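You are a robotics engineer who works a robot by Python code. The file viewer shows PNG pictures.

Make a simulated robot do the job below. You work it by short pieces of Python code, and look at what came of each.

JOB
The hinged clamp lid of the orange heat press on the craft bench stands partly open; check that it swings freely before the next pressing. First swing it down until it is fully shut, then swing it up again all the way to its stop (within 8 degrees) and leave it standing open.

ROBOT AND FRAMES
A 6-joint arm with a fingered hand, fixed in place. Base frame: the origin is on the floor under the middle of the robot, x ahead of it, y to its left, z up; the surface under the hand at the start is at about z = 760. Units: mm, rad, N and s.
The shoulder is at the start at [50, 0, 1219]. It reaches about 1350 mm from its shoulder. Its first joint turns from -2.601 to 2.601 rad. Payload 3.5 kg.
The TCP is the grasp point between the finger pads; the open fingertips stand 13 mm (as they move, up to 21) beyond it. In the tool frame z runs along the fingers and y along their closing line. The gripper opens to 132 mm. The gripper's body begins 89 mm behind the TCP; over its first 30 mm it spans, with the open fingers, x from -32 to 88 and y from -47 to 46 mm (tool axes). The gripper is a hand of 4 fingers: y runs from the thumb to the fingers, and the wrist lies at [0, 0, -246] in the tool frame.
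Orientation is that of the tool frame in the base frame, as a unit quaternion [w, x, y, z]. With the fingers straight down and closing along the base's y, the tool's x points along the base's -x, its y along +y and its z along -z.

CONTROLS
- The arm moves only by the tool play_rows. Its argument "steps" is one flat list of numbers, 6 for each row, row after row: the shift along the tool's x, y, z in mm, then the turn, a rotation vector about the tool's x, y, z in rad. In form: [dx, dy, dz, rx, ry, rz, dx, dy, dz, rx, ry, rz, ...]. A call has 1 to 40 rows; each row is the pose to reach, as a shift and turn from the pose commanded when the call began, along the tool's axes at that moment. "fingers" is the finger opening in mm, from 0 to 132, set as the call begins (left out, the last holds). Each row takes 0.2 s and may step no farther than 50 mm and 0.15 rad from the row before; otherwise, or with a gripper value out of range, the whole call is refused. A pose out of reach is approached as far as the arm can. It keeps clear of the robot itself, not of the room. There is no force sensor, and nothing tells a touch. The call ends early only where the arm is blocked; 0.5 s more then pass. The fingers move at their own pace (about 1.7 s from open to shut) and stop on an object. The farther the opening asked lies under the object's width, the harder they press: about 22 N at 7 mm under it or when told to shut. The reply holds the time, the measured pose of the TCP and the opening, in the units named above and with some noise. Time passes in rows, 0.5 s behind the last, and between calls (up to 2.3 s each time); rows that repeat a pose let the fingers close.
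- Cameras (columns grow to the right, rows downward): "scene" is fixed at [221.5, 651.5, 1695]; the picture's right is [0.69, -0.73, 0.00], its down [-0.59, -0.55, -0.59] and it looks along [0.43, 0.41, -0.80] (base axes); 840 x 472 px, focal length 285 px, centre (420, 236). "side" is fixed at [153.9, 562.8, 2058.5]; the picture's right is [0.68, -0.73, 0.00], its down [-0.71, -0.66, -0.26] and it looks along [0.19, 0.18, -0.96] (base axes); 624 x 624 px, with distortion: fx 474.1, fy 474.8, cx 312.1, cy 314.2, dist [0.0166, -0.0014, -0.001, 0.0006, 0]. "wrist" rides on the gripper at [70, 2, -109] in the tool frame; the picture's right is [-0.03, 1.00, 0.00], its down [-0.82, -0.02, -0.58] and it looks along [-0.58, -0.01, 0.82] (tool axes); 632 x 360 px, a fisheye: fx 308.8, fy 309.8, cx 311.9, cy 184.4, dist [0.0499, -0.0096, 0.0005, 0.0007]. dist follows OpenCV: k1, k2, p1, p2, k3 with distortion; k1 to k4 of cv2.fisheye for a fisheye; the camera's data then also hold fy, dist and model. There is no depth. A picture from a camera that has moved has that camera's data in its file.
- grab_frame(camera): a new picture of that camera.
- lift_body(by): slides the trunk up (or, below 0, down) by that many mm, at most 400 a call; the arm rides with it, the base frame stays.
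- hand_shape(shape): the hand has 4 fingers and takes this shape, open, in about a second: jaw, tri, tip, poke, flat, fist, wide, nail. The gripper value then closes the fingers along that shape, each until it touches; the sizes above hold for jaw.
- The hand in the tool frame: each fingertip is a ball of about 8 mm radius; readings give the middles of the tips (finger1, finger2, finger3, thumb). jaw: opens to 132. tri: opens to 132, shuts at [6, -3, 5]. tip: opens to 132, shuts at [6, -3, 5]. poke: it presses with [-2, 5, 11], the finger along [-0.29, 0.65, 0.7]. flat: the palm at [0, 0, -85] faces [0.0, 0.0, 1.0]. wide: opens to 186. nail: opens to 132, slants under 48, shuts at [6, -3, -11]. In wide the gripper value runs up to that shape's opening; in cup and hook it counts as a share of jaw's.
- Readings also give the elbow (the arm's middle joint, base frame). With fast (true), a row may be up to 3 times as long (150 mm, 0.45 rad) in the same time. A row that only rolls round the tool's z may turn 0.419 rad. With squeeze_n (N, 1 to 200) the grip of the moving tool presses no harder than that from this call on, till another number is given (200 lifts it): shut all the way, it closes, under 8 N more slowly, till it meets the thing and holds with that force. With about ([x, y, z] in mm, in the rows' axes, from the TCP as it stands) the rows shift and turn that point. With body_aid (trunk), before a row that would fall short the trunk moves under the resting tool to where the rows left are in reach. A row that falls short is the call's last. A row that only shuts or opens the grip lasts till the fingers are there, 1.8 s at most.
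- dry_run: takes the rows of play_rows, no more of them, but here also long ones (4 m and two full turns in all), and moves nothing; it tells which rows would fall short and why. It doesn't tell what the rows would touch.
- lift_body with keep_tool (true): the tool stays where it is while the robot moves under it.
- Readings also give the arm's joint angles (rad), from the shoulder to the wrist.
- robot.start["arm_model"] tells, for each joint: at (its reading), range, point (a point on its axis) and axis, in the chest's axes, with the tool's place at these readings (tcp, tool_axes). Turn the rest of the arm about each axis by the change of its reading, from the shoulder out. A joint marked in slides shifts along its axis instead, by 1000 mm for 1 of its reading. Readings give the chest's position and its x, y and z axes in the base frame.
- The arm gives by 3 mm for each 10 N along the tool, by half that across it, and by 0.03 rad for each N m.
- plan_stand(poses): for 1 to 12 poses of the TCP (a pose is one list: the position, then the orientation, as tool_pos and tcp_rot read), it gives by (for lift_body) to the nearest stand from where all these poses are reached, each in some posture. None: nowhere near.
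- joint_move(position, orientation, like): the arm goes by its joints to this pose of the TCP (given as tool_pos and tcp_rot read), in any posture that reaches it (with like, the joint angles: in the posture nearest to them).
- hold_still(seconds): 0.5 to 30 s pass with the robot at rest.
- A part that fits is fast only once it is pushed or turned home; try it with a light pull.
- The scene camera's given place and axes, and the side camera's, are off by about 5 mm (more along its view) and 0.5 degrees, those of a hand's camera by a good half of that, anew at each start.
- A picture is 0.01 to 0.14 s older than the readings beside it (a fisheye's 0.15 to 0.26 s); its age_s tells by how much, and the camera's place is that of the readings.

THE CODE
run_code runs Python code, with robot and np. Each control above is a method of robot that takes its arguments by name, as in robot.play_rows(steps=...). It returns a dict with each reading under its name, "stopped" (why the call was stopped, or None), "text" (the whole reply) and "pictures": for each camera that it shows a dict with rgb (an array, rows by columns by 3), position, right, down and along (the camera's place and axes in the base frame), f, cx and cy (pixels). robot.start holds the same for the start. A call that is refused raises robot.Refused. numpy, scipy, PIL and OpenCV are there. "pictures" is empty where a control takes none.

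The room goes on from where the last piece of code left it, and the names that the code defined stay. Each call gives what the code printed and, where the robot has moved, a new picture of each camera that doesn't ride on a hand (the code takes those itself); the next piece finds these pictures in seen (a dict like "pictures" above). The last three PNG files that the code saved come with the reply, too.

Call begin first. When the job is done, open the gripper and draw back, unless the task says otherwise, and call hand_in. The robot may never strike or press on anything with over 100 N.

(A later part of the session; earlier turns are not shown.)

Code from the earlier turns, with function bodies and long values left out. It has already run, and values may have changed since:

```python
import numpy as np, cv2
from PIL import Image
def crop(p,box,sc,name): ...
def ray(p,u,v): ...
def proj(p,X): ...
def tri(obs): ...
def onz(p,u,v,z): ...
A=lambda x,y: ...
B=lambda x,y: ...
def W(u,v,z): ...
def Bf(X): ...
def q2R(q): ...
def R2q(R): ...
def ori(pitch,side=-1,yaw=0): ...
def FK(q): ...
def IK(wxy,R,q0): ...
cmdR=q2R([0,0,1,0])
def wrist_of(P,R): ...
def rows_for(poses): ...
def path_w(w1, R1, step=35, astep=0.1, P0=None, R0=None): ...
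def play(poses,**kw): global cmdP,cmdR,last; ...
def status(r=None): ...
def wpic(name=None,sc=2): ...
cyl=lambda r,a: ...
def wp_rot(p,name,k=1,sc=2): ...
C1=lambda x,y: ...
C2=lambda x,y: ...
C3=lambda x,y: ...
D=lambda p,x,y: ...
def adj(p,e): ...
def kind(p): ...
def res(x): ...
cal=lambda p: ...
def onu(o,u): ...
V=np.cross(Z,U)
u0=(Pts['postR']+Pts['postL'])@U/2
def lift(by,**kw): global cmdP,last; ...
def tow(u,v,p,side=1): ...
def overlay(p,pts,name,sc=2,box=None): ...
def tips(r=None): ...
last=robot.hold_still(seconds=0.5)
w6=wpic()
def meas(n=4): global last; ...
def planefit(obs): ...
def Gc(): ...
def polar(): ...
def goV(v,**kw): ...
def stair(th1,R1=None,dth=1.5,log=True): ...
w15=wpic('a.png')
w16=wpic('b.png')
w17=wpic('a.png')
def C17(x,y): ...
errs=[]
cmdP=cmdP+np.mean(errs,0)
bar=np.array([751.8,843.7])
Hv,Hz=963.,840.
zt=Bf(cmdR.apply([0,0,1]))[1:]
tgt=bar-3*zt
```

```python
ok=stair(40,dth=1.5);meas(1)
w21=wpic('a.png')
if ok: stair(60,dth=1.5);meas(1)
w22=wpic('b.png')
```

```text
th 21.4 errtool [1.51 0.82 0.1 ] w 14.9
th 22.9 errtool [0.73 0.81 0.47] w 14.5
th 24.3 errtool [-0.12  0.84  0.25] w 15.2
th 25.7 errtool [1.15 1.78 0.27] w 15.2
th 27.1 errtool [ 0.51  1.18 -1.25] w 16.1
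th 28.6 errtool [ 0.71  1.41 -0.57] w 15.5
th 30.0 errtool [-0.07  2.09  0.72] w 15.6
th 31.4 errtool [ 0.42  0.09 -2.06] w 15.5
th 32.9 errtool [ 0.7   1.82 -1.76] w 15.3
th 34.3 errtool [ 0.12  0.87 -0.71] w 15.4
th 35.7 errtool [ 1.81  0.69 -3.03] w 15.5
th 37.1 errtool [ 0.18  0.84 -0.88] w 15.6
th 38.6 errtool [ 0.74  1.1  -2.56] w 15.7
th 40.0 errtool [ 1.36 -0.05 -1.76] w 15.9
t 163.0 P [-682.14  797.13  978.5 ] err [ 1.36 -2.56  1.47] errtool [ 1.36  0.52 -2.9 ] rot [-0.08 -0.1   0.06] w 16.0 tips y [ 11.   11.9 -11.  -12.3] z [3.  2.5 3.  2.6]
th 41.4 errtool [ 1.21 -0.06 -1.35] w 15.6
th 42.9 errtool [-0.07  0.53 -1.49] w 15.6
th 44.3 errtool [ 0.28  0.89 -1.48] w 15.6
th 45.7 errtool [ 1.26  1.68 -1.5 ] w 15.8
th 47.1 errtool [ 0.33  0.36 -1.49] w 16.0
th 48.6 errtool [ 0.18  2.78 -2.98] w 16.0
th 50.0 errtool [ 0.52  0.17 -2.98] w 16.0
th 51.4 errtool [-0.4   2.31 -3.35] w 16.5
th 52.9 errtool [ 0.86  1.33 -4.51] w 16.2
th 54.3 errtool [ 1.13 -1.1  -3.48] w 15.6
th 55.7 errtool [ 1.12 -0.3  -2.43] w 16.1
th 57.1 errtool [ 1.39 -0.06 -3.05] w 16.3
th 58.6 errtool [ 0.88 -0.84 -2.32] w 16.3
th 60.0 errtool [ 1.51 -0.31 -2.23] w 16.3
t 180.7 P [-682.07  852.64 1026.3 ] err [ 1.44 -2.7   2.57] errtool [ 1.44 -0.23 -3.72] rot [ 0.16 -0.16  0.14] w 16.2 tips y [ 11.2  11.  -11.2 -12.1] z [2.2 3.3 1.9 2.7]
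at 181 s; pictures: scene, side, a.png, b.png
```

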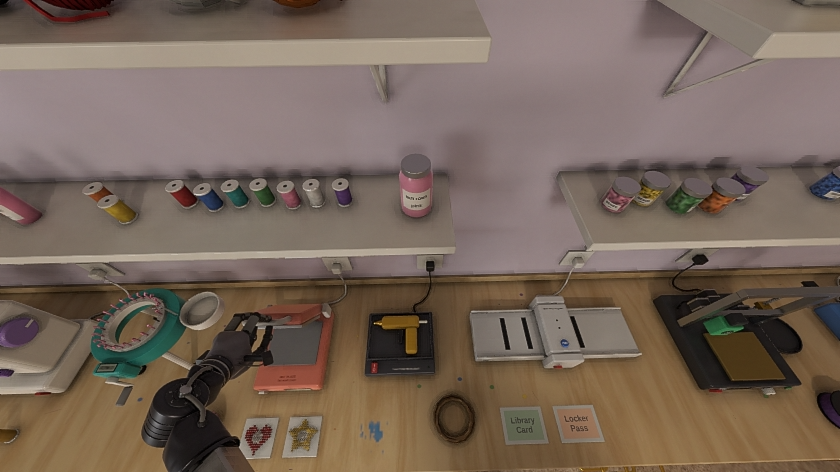

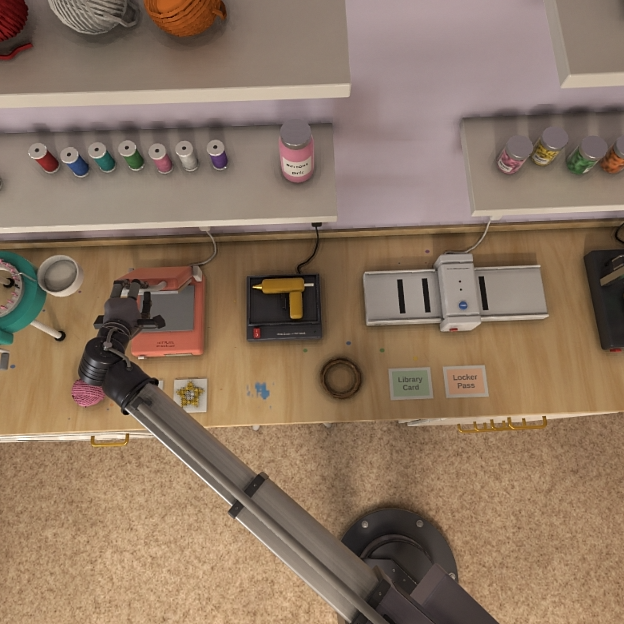

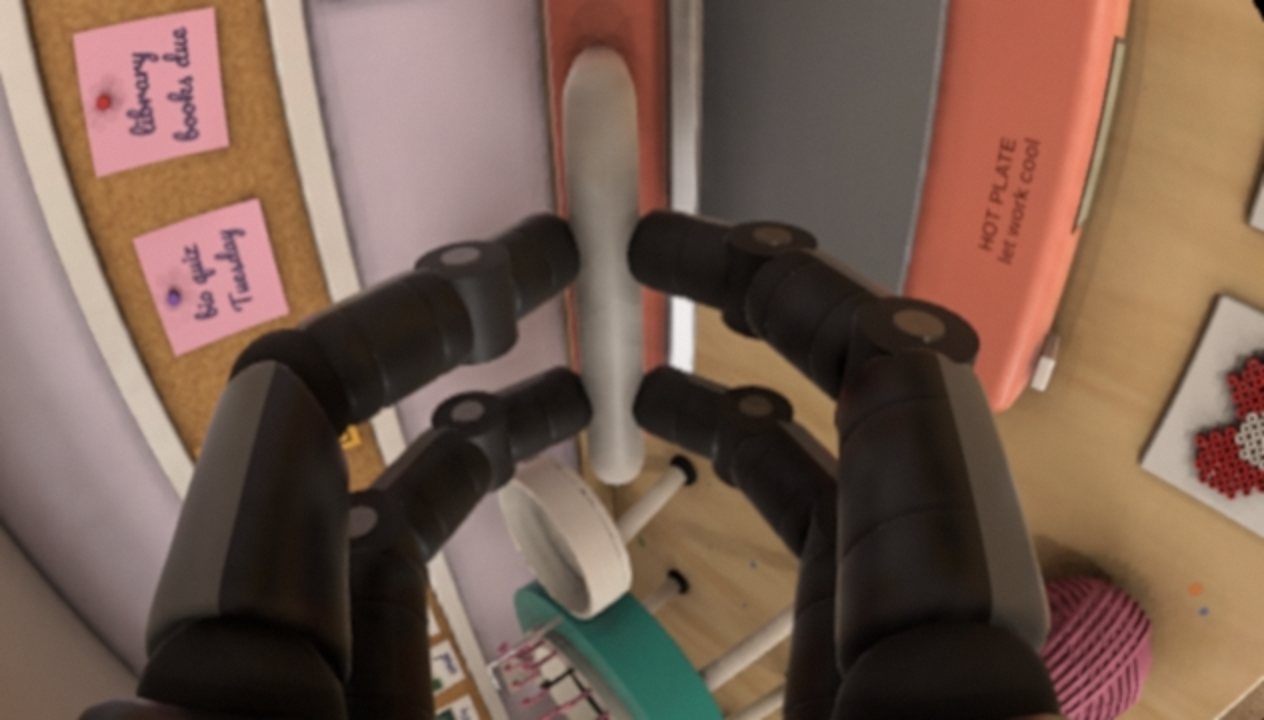

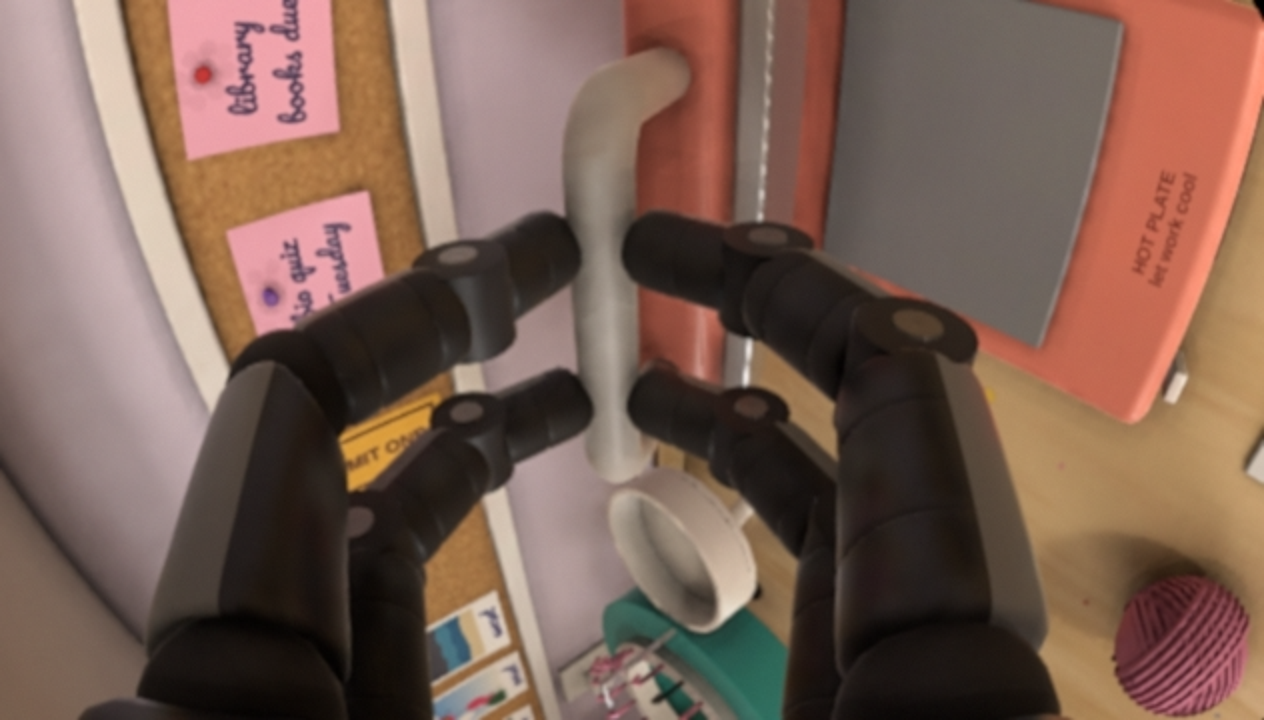

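```python
play([(cmdP,cmdR)]*5,fingers=28);P,T=meas(2)
w23=wpic('a.png')
errs=[]
for dv in (-2,-2,2,2):
    r=goV(Gc()[0]+dv);errs.append(np.array(r['tool_pos'])-cmdP)
print(np.array([Bf(e) for e in errs]));cmdP=cmdP+np.mean(errs,0);print(Bf(cmdP),polar())
w24=wpic('b.png')
```

```text
t 183.7 P [-680.87  856.67 1024.2 ] err [2.63 1.33 0.47] errtool [ 2.63 -1.22  0.72] rot [ 0.2  -0.07  0.09] w 28.1 tips y [ 22.3  22.4 -21.6 -21.8] z [5.2 5.2 4.9 5.5]
[[3.83 2.27 0.27]
 [2.85 1.44 0.87]
 [2.77 2.2  2.07]
 [3.05 2.18 1.07]]
[-680.38  857.37 1024.8 ] (np.float64(60.62673774473111), np.float64(209.1116583868375))
at 186 s; pictures: scene, side, a.png, b.png
```

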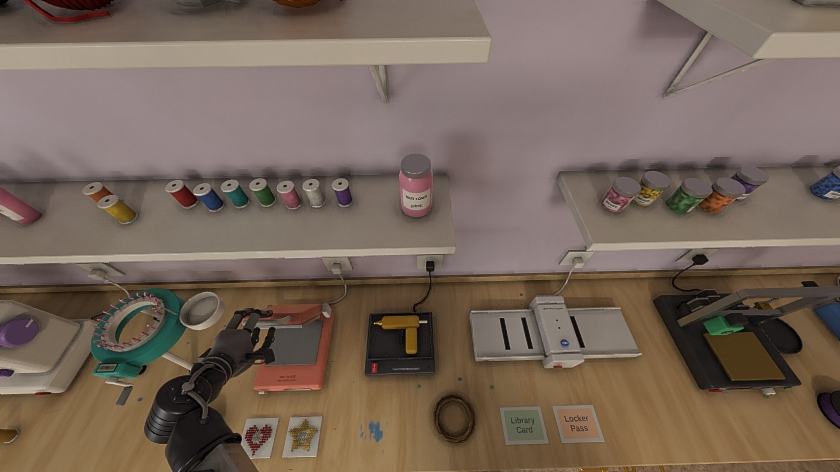

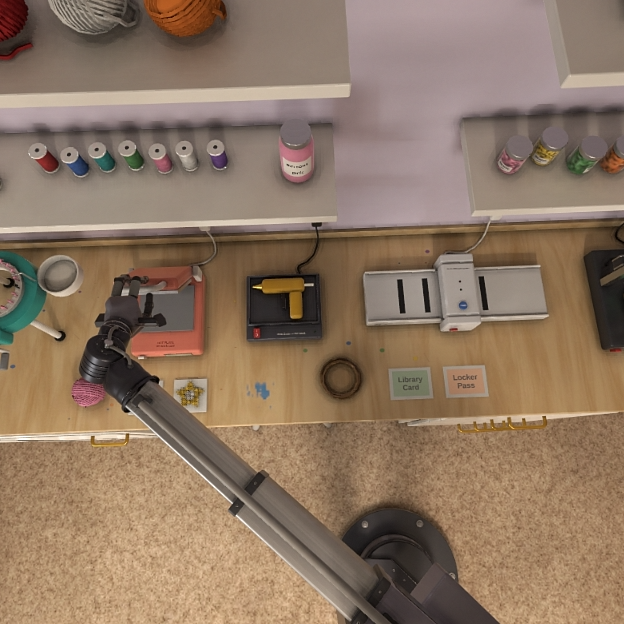

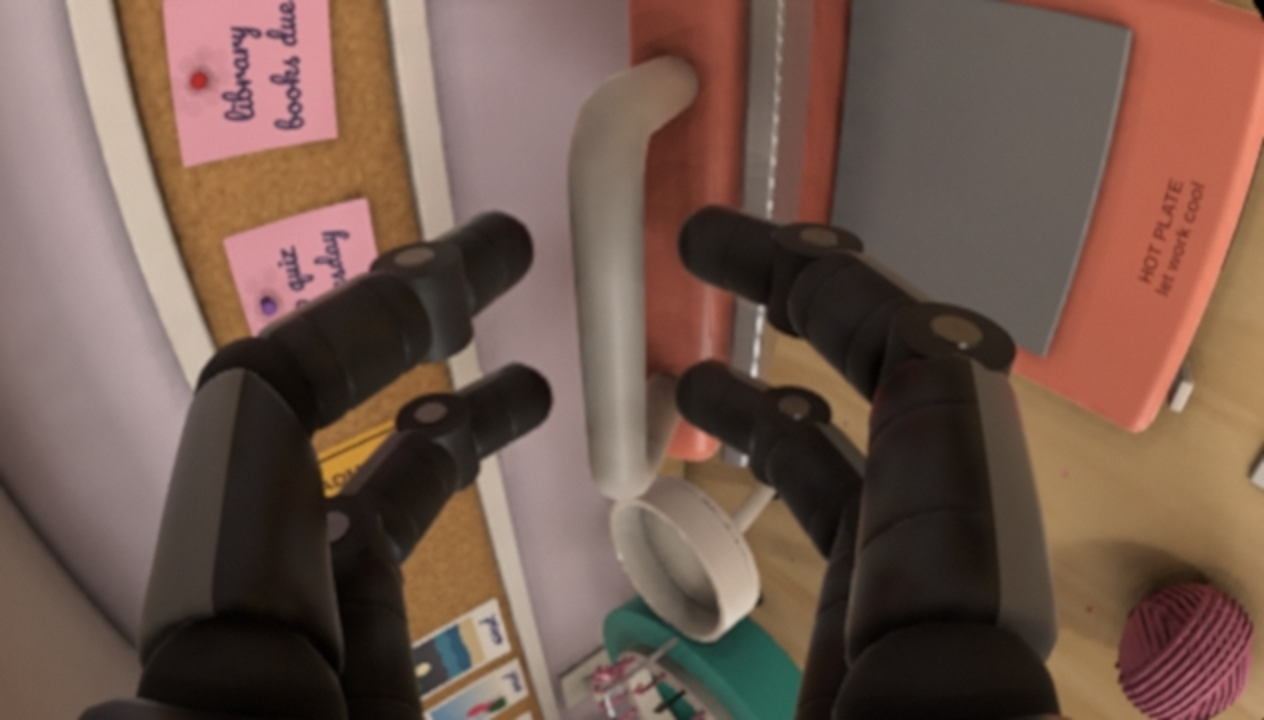

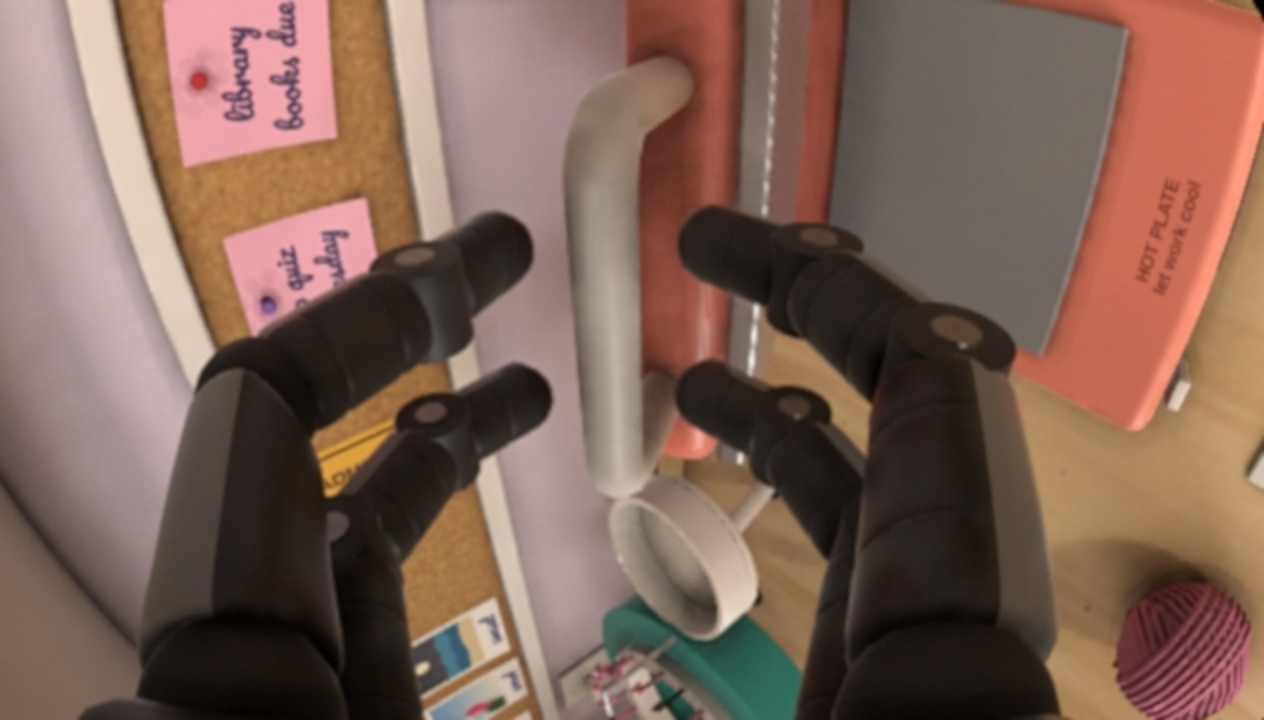

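```python
play([(cmdP,cmdR)]*5,fingers=8,squeeze_n=18);meas(1)
ok=stair(70,R1=210,dth=1.7);meas(1)
w25=wpic('a.png')
e=cmdR.inv().apply(np.array(last['tool_pos'])-cmdP)
if ok and np.linalg.norm(e)<4.5: stair(78,R1=210,dth=2);meas(1)
w26=wpic('b.png')
```

```text
t 188.8 P [-680.95  857.03 1023.2 ] err [-0.57 -0.34 -1.6 ] errtool [-0.57  1.44  0.77] rot [ 0.06 -0.05  0.03] w 12.1 tips y [ 12.6  12.8 -11.5 -10.9] z [3.9 4.2 4.  3.6]
th 62.2 errtool [-0.3  -0.11  2.72] w 12.0
th 63.8 errtool [-0.24  0.27  1.99] w 12.1
th 65.3 errtool [-0.04  1.11  2.83] w 12.1
th 66.9 errtool [0.23 1.63 2.3 ] w 12.1
th 68.4 errtool [-0.49  1.22  2.18] w 12.0
th 70.0 errtool [0.35 0.05 2.44] w 12.0
t 197.0 P [-680.68  890.76 1037.9 ] err [-0.3   2.65 -2.01] errtool [-0.3  -0.16  3.32] rot [-0.12  0.07 -0.19] w 12.0 tips y [ 12.6  12.2 -12.9 -12.1] z [3.9 4.  4.1 3.5]
th 72.0 errtool [-1.01  0.7   2.11] w 12.2
th 74.0 errtool [-0.04  1.37  2.62] w 12.5
th 76.0 errtool [-1.4   0.1   1.49] w 12.1
th 78.0 errtool [-0.64  1.34  2.58] w 12.0
t 202.4 P [-680.46  915.79 1048.  ] err [-0.08 -0.48  0.02] errtool [-0.08  0.3  -0.38] rot [-0.08  0.08 -0.15] w 12.1 tips y [ 12.6  12.2 -11.7 -12.1] z [3.9 4.  4.5 3.5]
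at 202 s; pictures: scene, side, a.png, b.png
```

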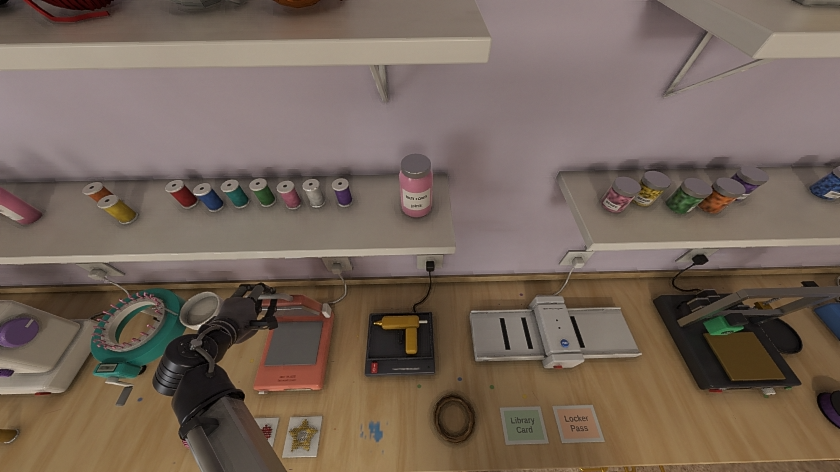

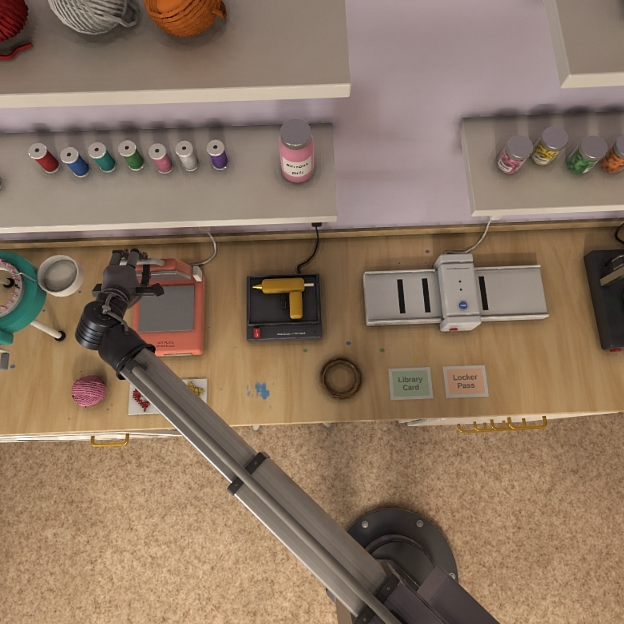

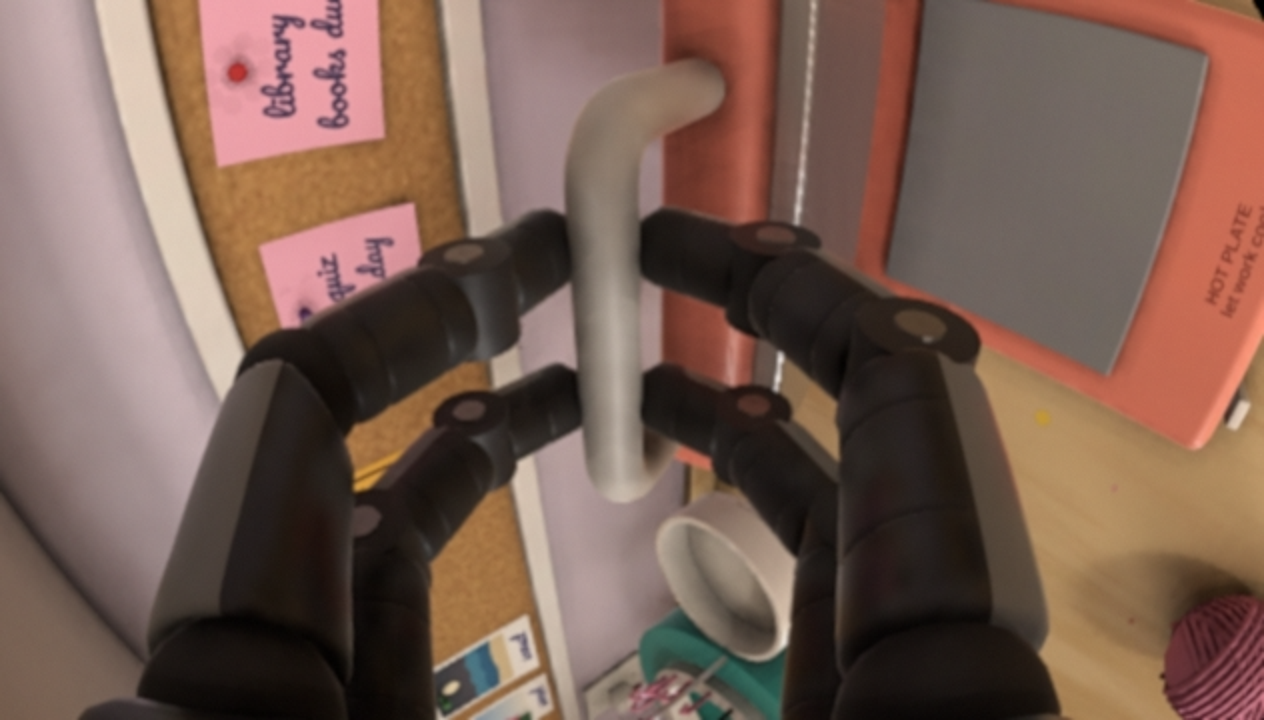

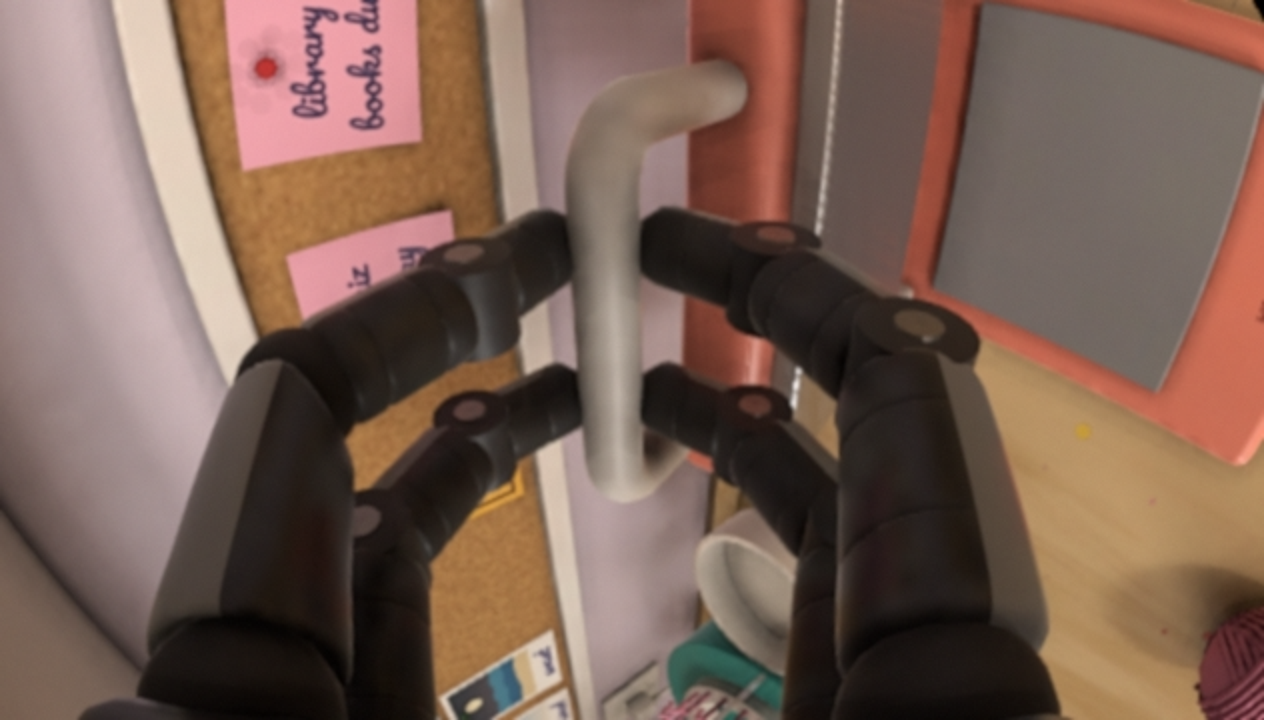

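```python
def probe(thmax,d=2.0,lim=3.0):
    while polar()[0]<thmax-0.1:
        th=polar()[0]+d
        ok=stair(th,R1=210,dth=d+0.01,log=False)
        e=Bf(np.array(last['tool_pos'])-cmdP);T=np.array(last['fingertips'])
        print('th %.1f'%th,'err',e,'w',last['width'],'tips y',T[:,1],'z',T[:,2])
        if not ok or e[1]<-lim or last['width']<10 or abs(T[:,1].mean())>2: print('resistance');return False
    return True
ok=probe(92);meas(1)
w27=wpic('a.png')
```

```text
th 80.0 err [-0.09 -1.88 -0.38] w 11.7 tips y [ 12.6  12.2 -11.7 -11. ] z [3.9 4.  4.5 4. ]
th 82.0 err [-0.68 -0.21 -1.53] w 12.0 tips y [ 13.7  13.3 -11.2 -10.5] z [4.8 3.7 4.1 3.9]
th 84.0 err [-0.76 -2.19 -2.42] w 11.4 tips y [15.1 13.6 -7.7 -8.2] z [5.5 4.6 3.6 2.6]
resistance
t 208.2 P [-681.35  936.43 1048.6 ] err [-0.98 -1.55 -2.82] errtool [-0.98  3.16  0.63] rot [ 0.06  0.14 -0.17] w 11.5 tips y [14.5 14.9 -6.3 -7. ] z [6.1 4.7 1.8 2. ]
at 208 s; pictures: scene, side, a.png
```

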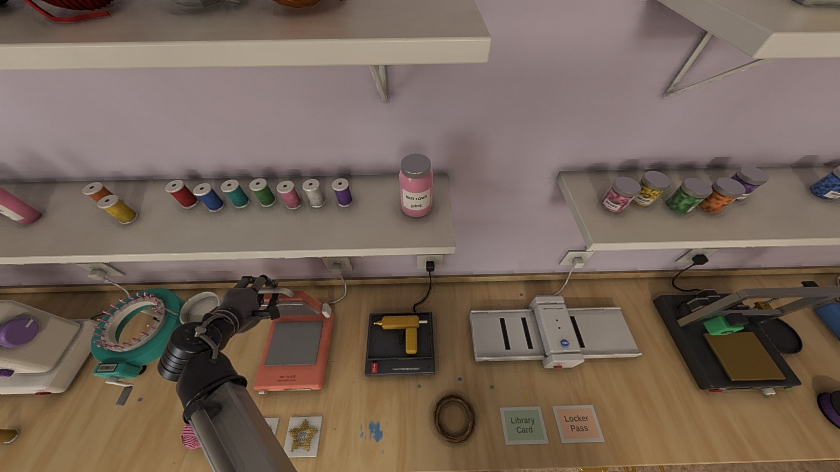

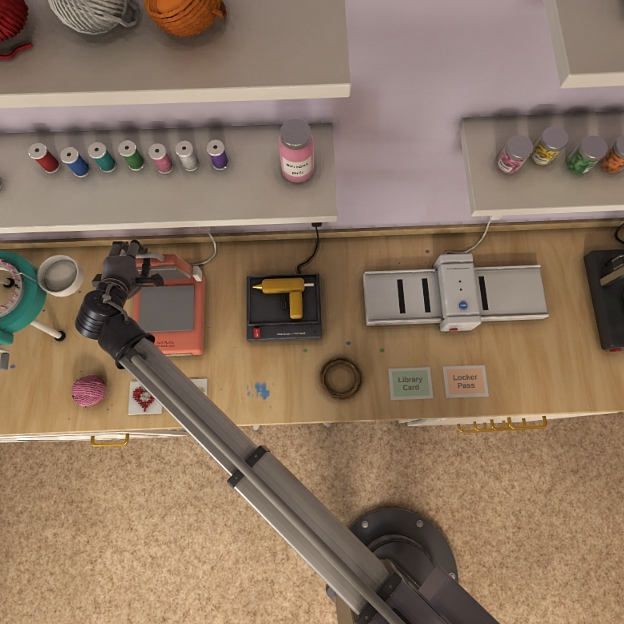

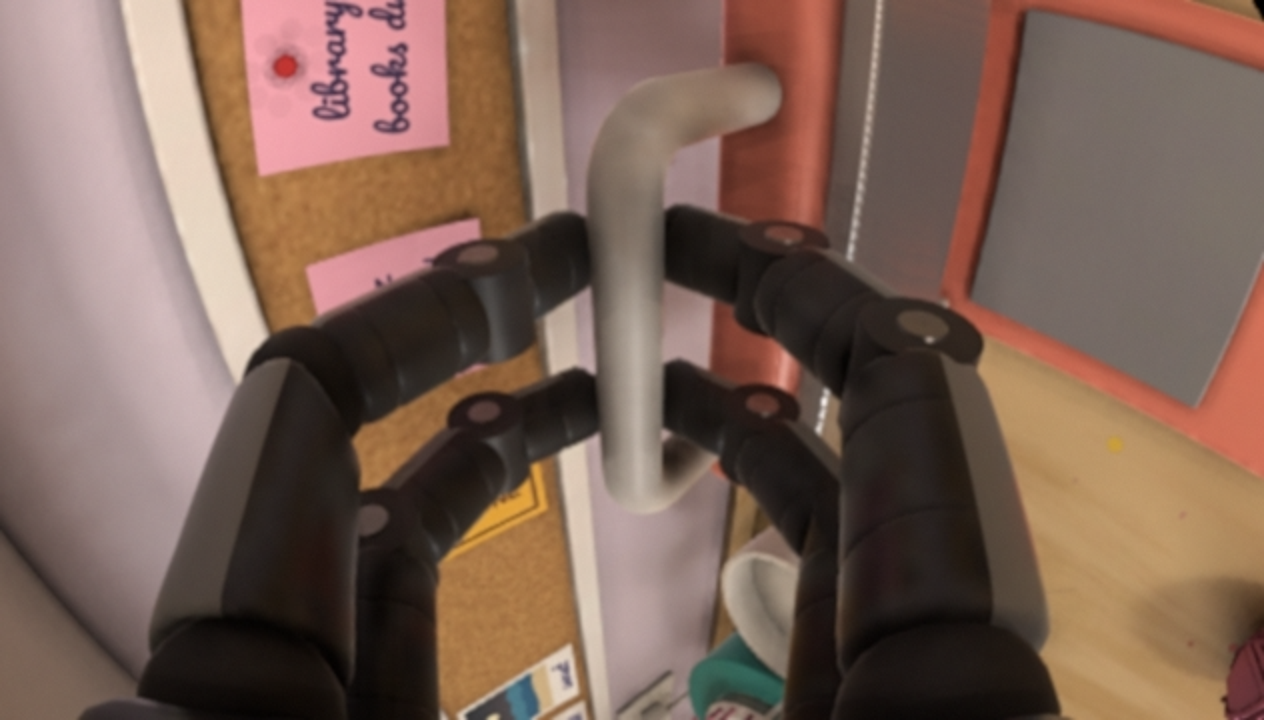

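```python
def lidangle(p,guess,rows=(10,20,30,40,50,60,70)):
    # bright front edge of the plate
    g=p['rgb'].astype(float).min(2);out=[]
    r=160.7;off=-8.4
    for row in rows:
        us=np.linspace(-620,-750,60);a=np.radians(guess+off)
        px=proj(cal(p),np.array([W(u,Hv-r*np.cos(a),Hz+r*np.sin(a)) for u in us]))
        c=int(np.interp(row,px[:,1],px[:,0]))
        seg=g[row-2:row+3,c-14:c+15].mean(0);k=np.argmax(seg)
        o,d=ray(cal(p),c-14+k,row);o=Bf(o)[1:]-[Hv,Hz];d=Bf(d)[1:];d/=np.linalg.norm(d)
        b=o@d;t=-b-np.sqrt(b*b-o@o+r*r);X=o+t*d
        out.append(np.degrees(np.arctan2(X[1],-X[0]))-off)
    return np.round(np.median(out),2),np.round(np.std(out),2)
for p,g in ((w6,58),(w24,60),(w25,69),(w26,77),(w27,81)): print(g,lidangle(p,g))
sideA=robot.grab_frame(camera='side')['pictures']['side']
probe(85.5,d=1.5);meas(1)
w28=wpic('a.png');print(lidangle(w28,81))
sideB=robot.grab_frame(camera='side')['pictures']['side']
im=np.hstack([sideA['rgb'][230:370,100:230],sideB['rgb'][230:370,100:230]]);Image.fromarray(im).resize((260*5,140*5),Image.BICUBIC).save('b.png')
```

```text
58 (np.float64(58.65), np.float64(0.06))
60 (np.float64(59.72), np.float64(0.04))
69 (np.float64(68.9), np.float64(0.05))
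77 (np.float64(76.43), np.float64(0.05))
81 (np.float64(80.65), np.float64(0.05))
check
th 85.5 err [-1.2  -0.54 -1.52] w 8.6 tips y [ 17.6  17.1 -11.8 -12. ] z [6.4 6.9 4.7 5.8]
resistance
t 210.2 P [-681.43  939.62 1050.4 ] err [-1.06 -1.1  -1.52] errtool [-1.06  1.88  0.13] rot [ 0.18  0.16 -0.02] w 7.5 tips y [ 16.3  16.  -11.8 -12. ] z [7.2 6.7 4.7 5.8]
(np.float64(80.28), np.float64(0.04))
at 210 s; pictures: scene, side, a.png, b.png
```

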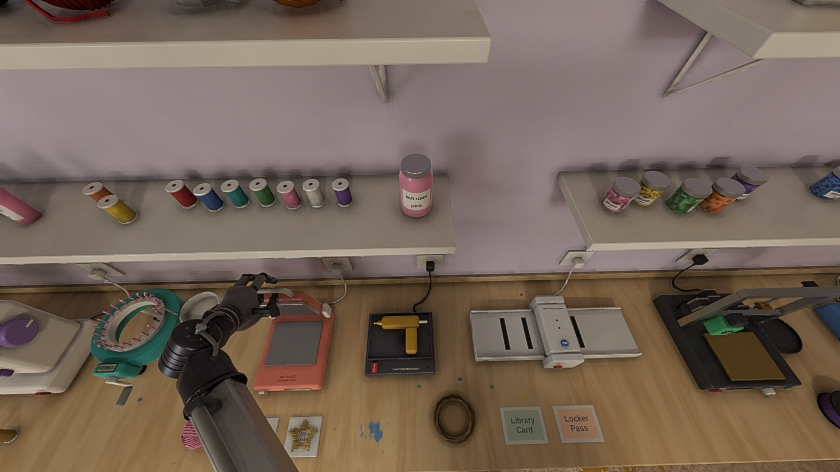

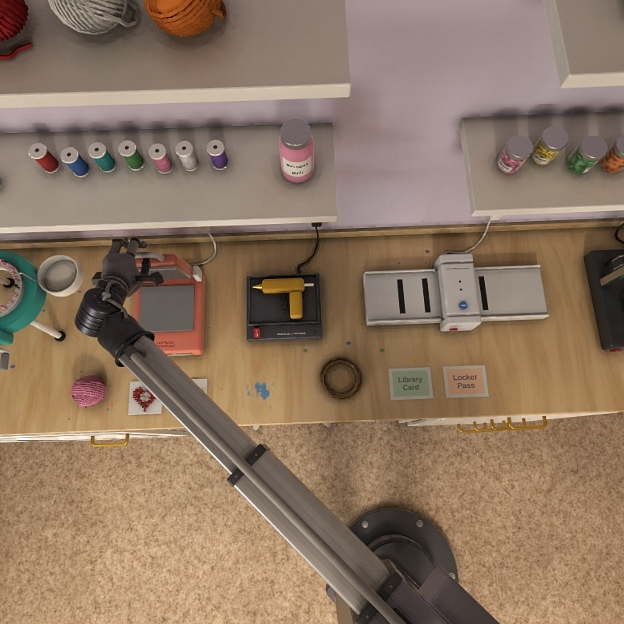

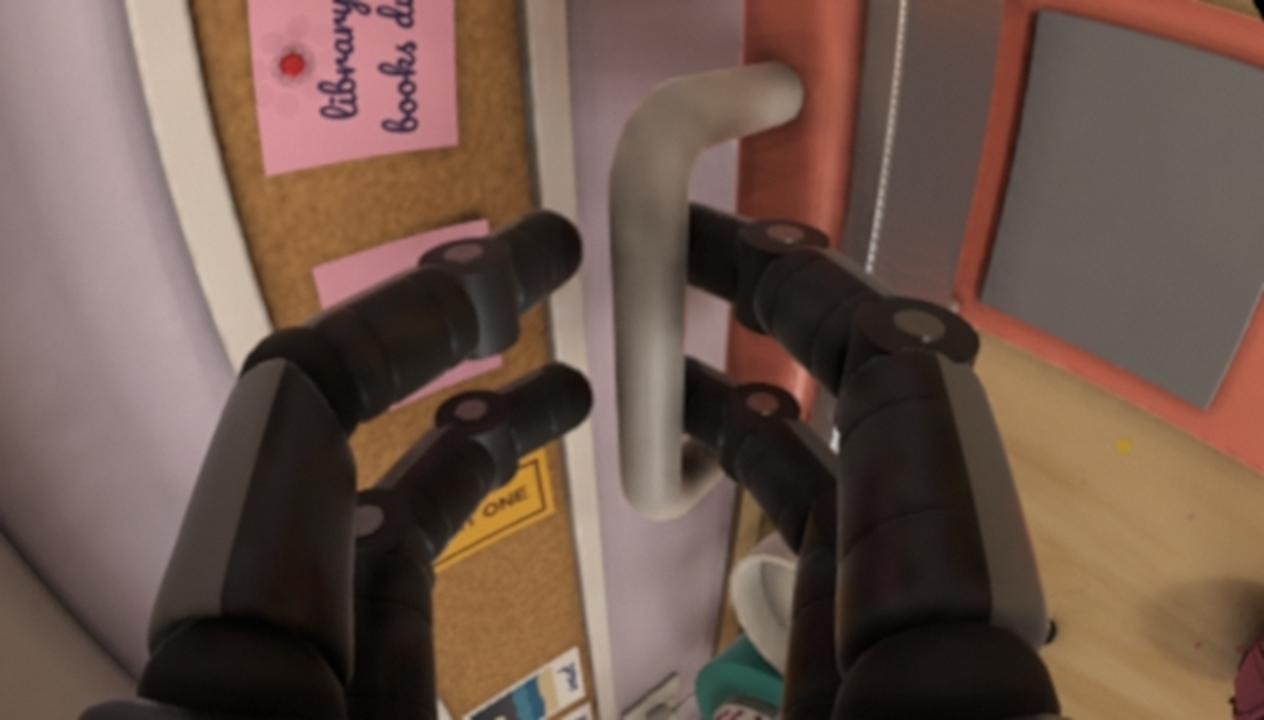

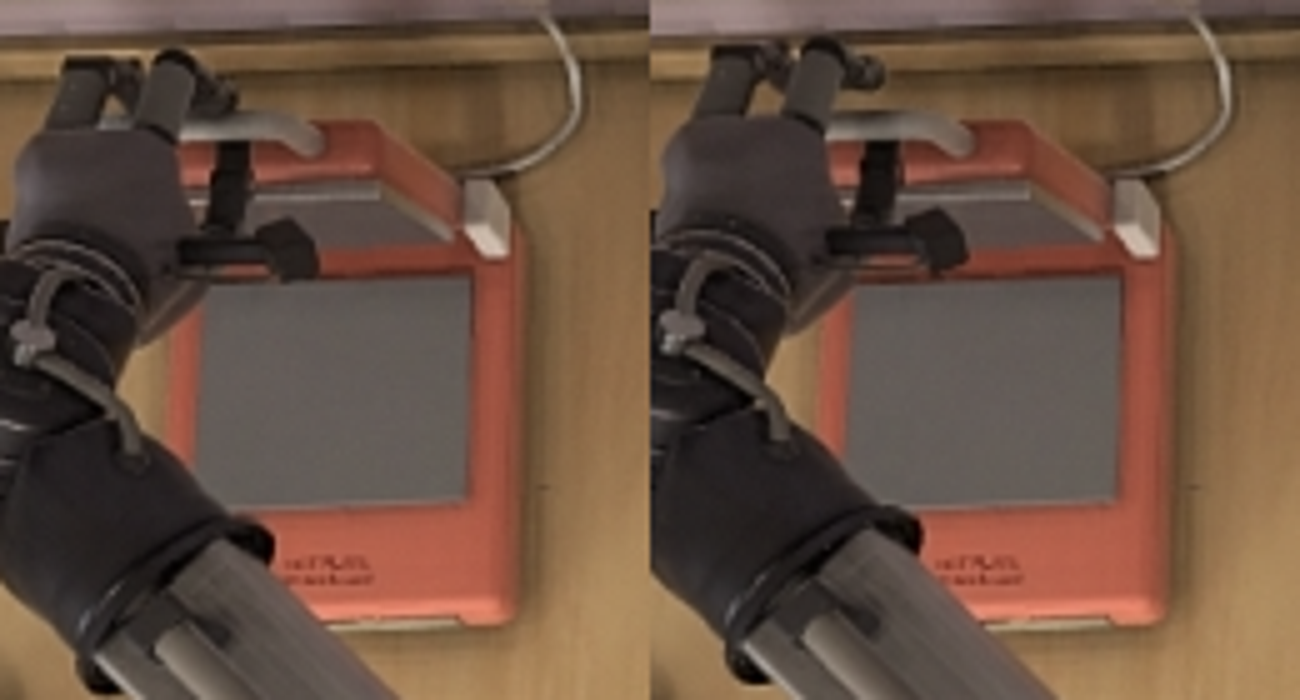

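```python
P=cmdP-9*V
play([(cmdP,cmdR),(cmdP,cmdR),(cmdP-4*V,cmdR),(P,cmdR),(P,cmdR)],fingers=38);meas(1)
w29=wpic('a.png');print(lidangle(w29,81))
for i in range(4):
    lift(5);goV(Gc()[0]-6)
play([(cmdP-20*V,cmdR),(cmdP-40*V,cmdR)]);meas(1)
w30=wpic('b.png');print(lidangle(w30,81))
```

```text
t 213.1 P [-680.42  932.12 1051.6 ] err [-0.05  0.4  -0.32] errtool [-0.05 -0.01  0.52] rot [ 0.18  0.16 -0.02] w 38.3 tips y [ 27.1  27.3 -26.5 -26.7] z [4.9 5.2 4.9 4.1]
(np.float64(78.87), np.float64(2.1))
t 219.3 P [-681.68  868.62 1070.5 ] err [-1.31  0.9  -1.42] errtool [-1.31  0.51  1.61] rot [0.14 0.07 0.03] w 38.3 tips y [ 27.1  27.3 -26.5 -26.7] z [4.9 5.2 4.9 4.1]
(np.float64(78.42), np.float64(0.06))
at 219 s; pictures: scene, side, a.png, b.png
```

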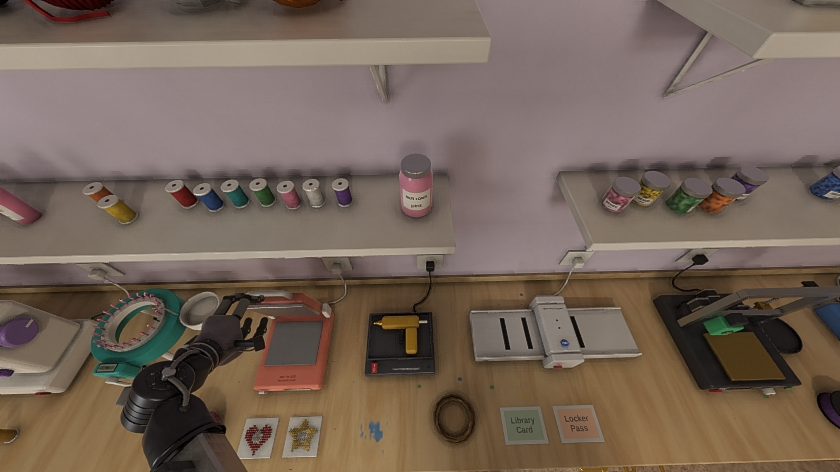

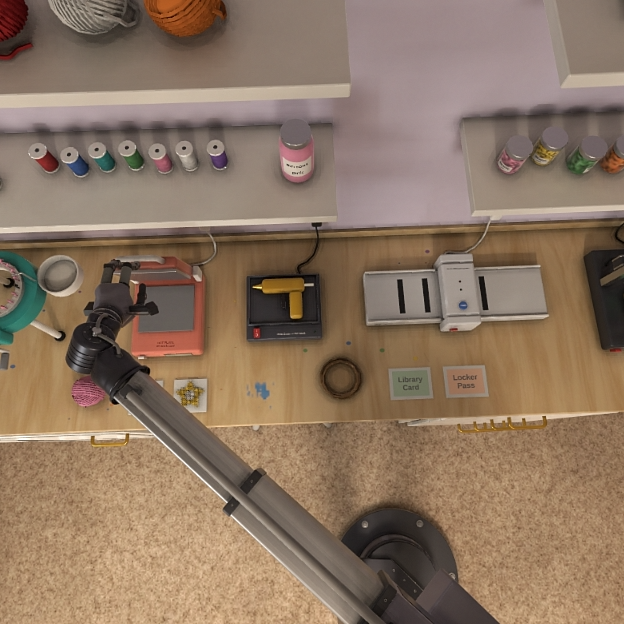

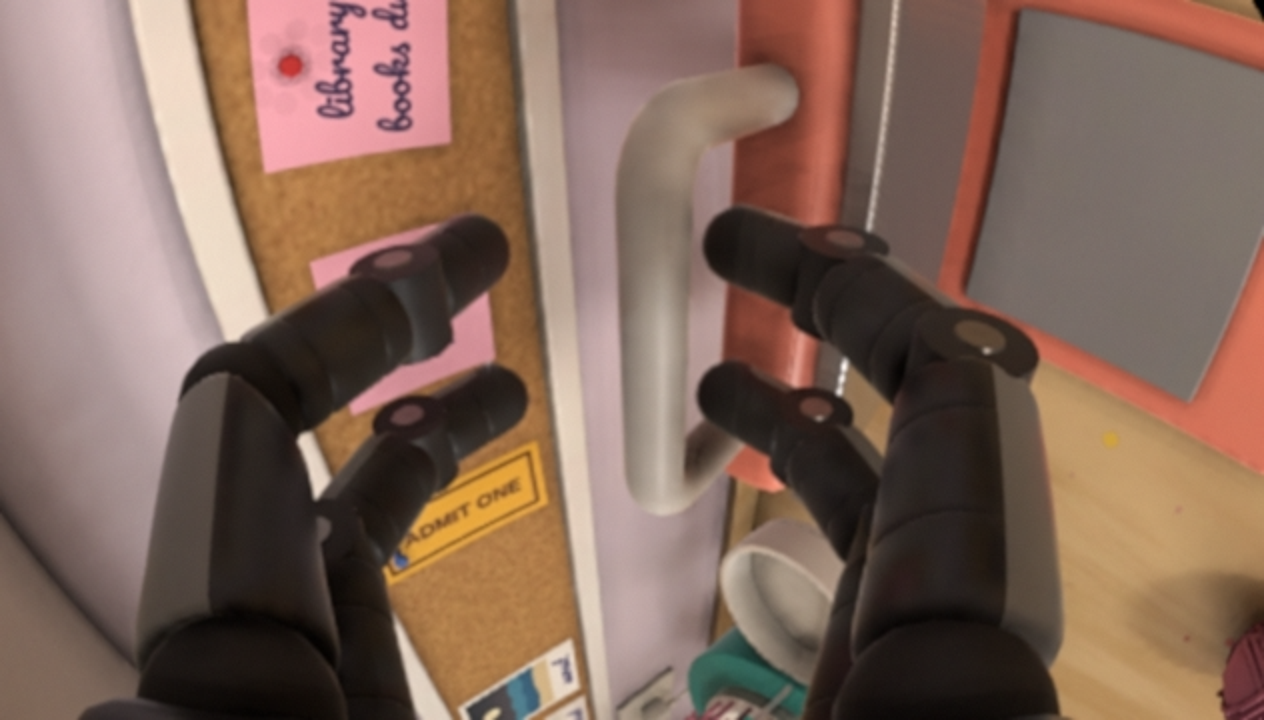

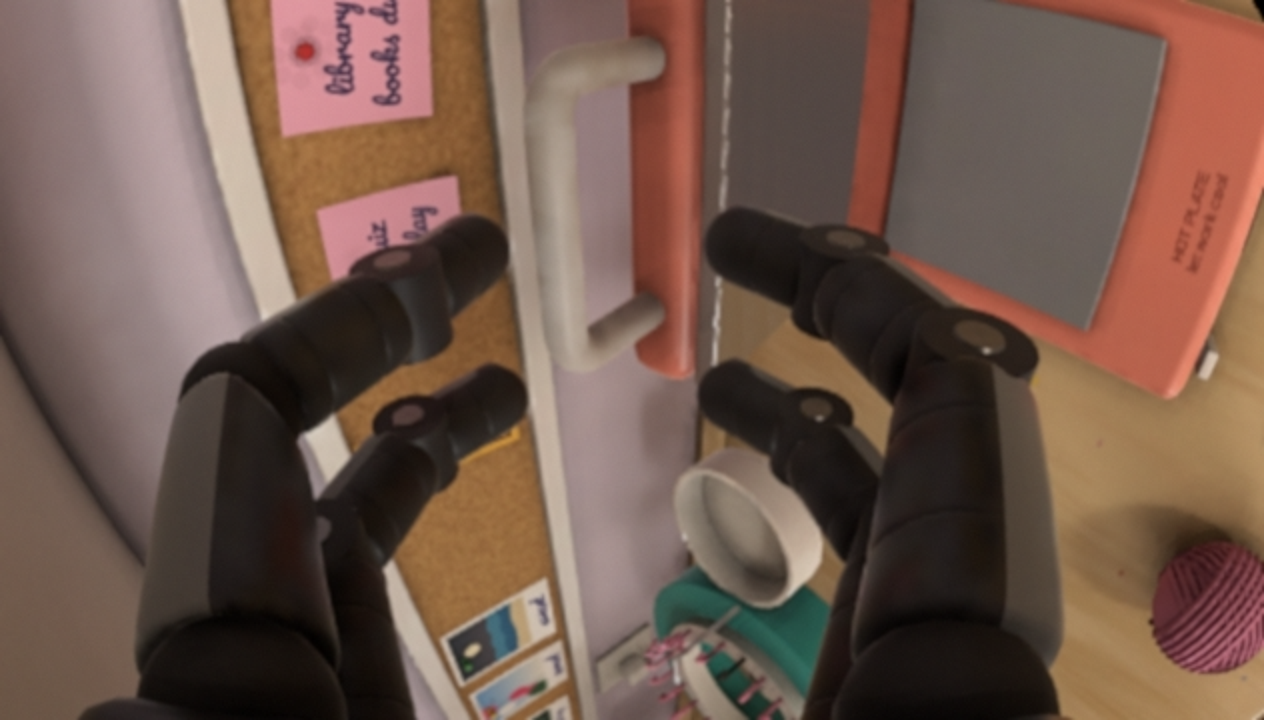

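```python
play(path_w(*tow(u0,820,40),step=20))
play(path_w(*tow(u0,820,15),step=25),fingers=0,squeeze_n=18)
lift(1053-cmdP[2])
play(path_w(*tow(u0,885,15),step=15))
errs=[]
for dv in (2,2,2,2,2):
    r=goV(Gc()[0]+dv);errs.append(np.array(r['tool_pos'])-cmdP)
print(np.array([Bf(e) for e in errs]));cmdP=cmdP+np.mean(errs,0)
lift(1052.5-cmdP[2]);meas(1)
w31=wpic('a.png');print(lidangle(w31,79))
```

```text
[[-1.55 -0.21 -0.1 ]
 [-1.2   0.12 -0.5 ]
 [-0.57  0.31 -0.2 ]
 [-0.5  -0.34  0.9 ]
 [-0.44  0.27 -0.8 ]]
t 229.0 P [-684.08  895.13 1052.3 ] err [ 0.27  0.1  -0.2 ] errtool [0.27 0.17 0.15] rot [ 0.09  0.1  -0.11] w 0.2 tips y [ 5.9  5.7 -2.4 -3.8] z [5.7 5.4 5.2 5.5]
(np.float64(77.76), np.float64(0.05))
at 229 s; pictures: scene, side, a.png
```

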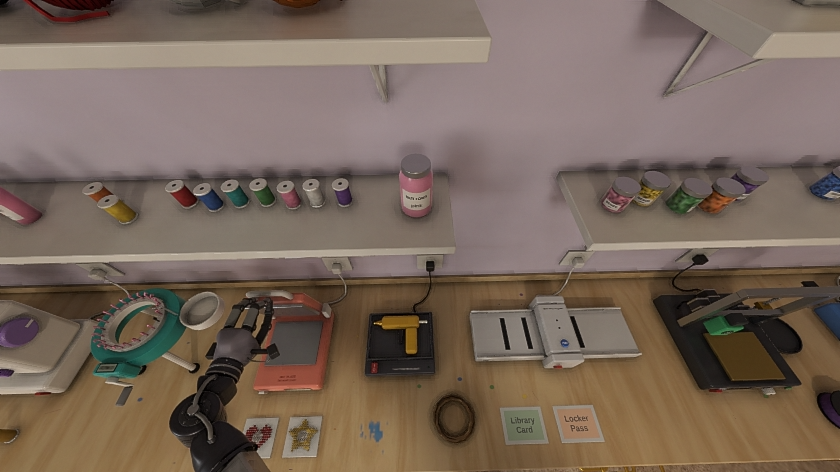

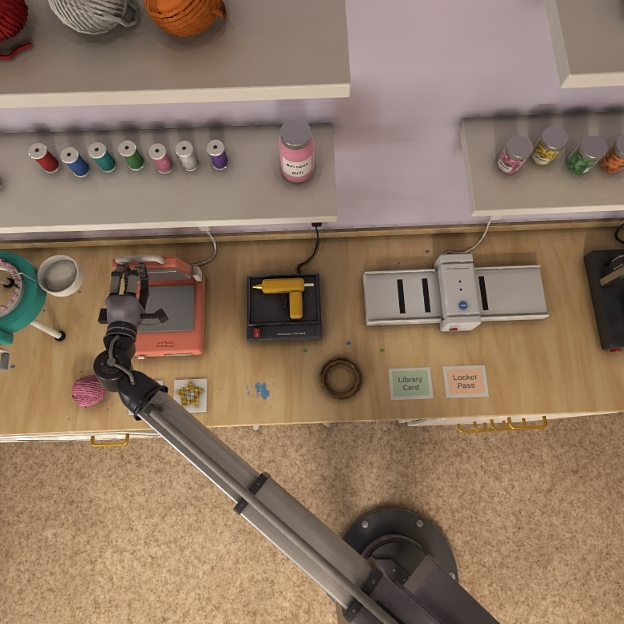

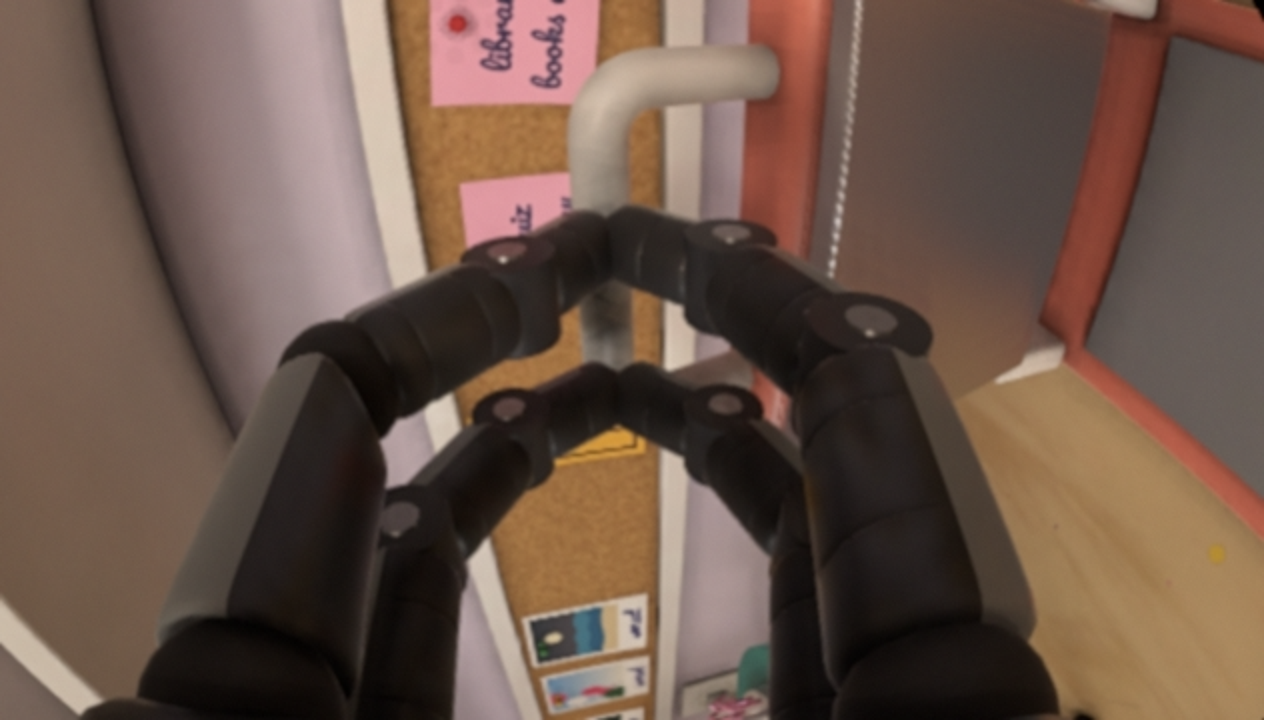

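```python
lift(1)
ang=78
for i in range(12):
    r=goV(Gc()[0]+3)
    last=r=robot.hold_still(seconds=0.5)
    e=Bf(np.array(r['tool_pos'])-cmdP);T=np.array(r['fingertips'])
    p=wpic();a=lidangle(p,ang);ang=a[0]
    print('cmd v %.1f'%(cmdP@V),'err',e,'lid',float(a[0]),float(a[1]),'tips z',T[:,2],'y',T[:,1])
    if e[1]<-3.8 or T[:,2].mean()<1: break
w32=wpic('a.png')
sideC=robot.grab_frame(camera='side')['pictures']['side']
im=np.hstack([sideA['rgb'][230:370,100:230],sideC['rgb'][230:370,100:230]]);Image.fromarray(im).resize((260*5,140*5),Image.BICUBIC).save('b.png')
```

```text
cmd v 898.0 err [ 1.26 -1.48 -0.6 ] lid 77.77 0.06 tips z [5.7 5.4 5.2 5.5] y [ 5.9  5.7 -2.4 -3.8]
cmd v 901.0 err [ 1.75 -1.72 -0.2 ] lid 77.58 0.05 tips z [5.7 5.4 5.2 5.5] y [ 5.9  5.7 -2.4 -3.8]
cmd v 904.0 err [1.95 0.44 0.5 ] lid 77.69 0.03 tips z [5.7 5.4 5.2 5.5] y [ 5.9  5.7 -2.4 -3.8]
cmd v 907.0 err [ 0.17  0.05 -0.4 ] lid 78.6 0.03 tips z [5.7 5.4 5.2 5.5] y [ 5.9  5.7 -2.4 -3.8]
cmd v 910.0 err [ 1.3  -1.39  0.1 ] lid 79.09 0.03 tips z [5.7 5.4 5.2 5.5] y [ 5.9  5.7 -2.4 -3.8]
cmd v 913.0 err [ 0.51 -0.64  0.6 ] lid 79.51 0.07 tips z [4.9 5.4 5.2 5.5] y [ 5.6  5.7 -2.4 -3.8]
cmd v 916.0 err [ 0.44 -3.43  0.6 ] lid 79.52 0.1 tips z [4.9 5.4 5.2 5.5] y [ 5.6  5.7 -2.4 -3.8]
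cmd v 919.0 err [ 1.01 -6.15 -0.1 ] lid 79.57 0.05 tips z [4.9 5.4 5.2 5.5] y [ 5.6  5.7 -2.4 -3.8]
at 238 s; pictures: scene, side, a.png, b.png
```

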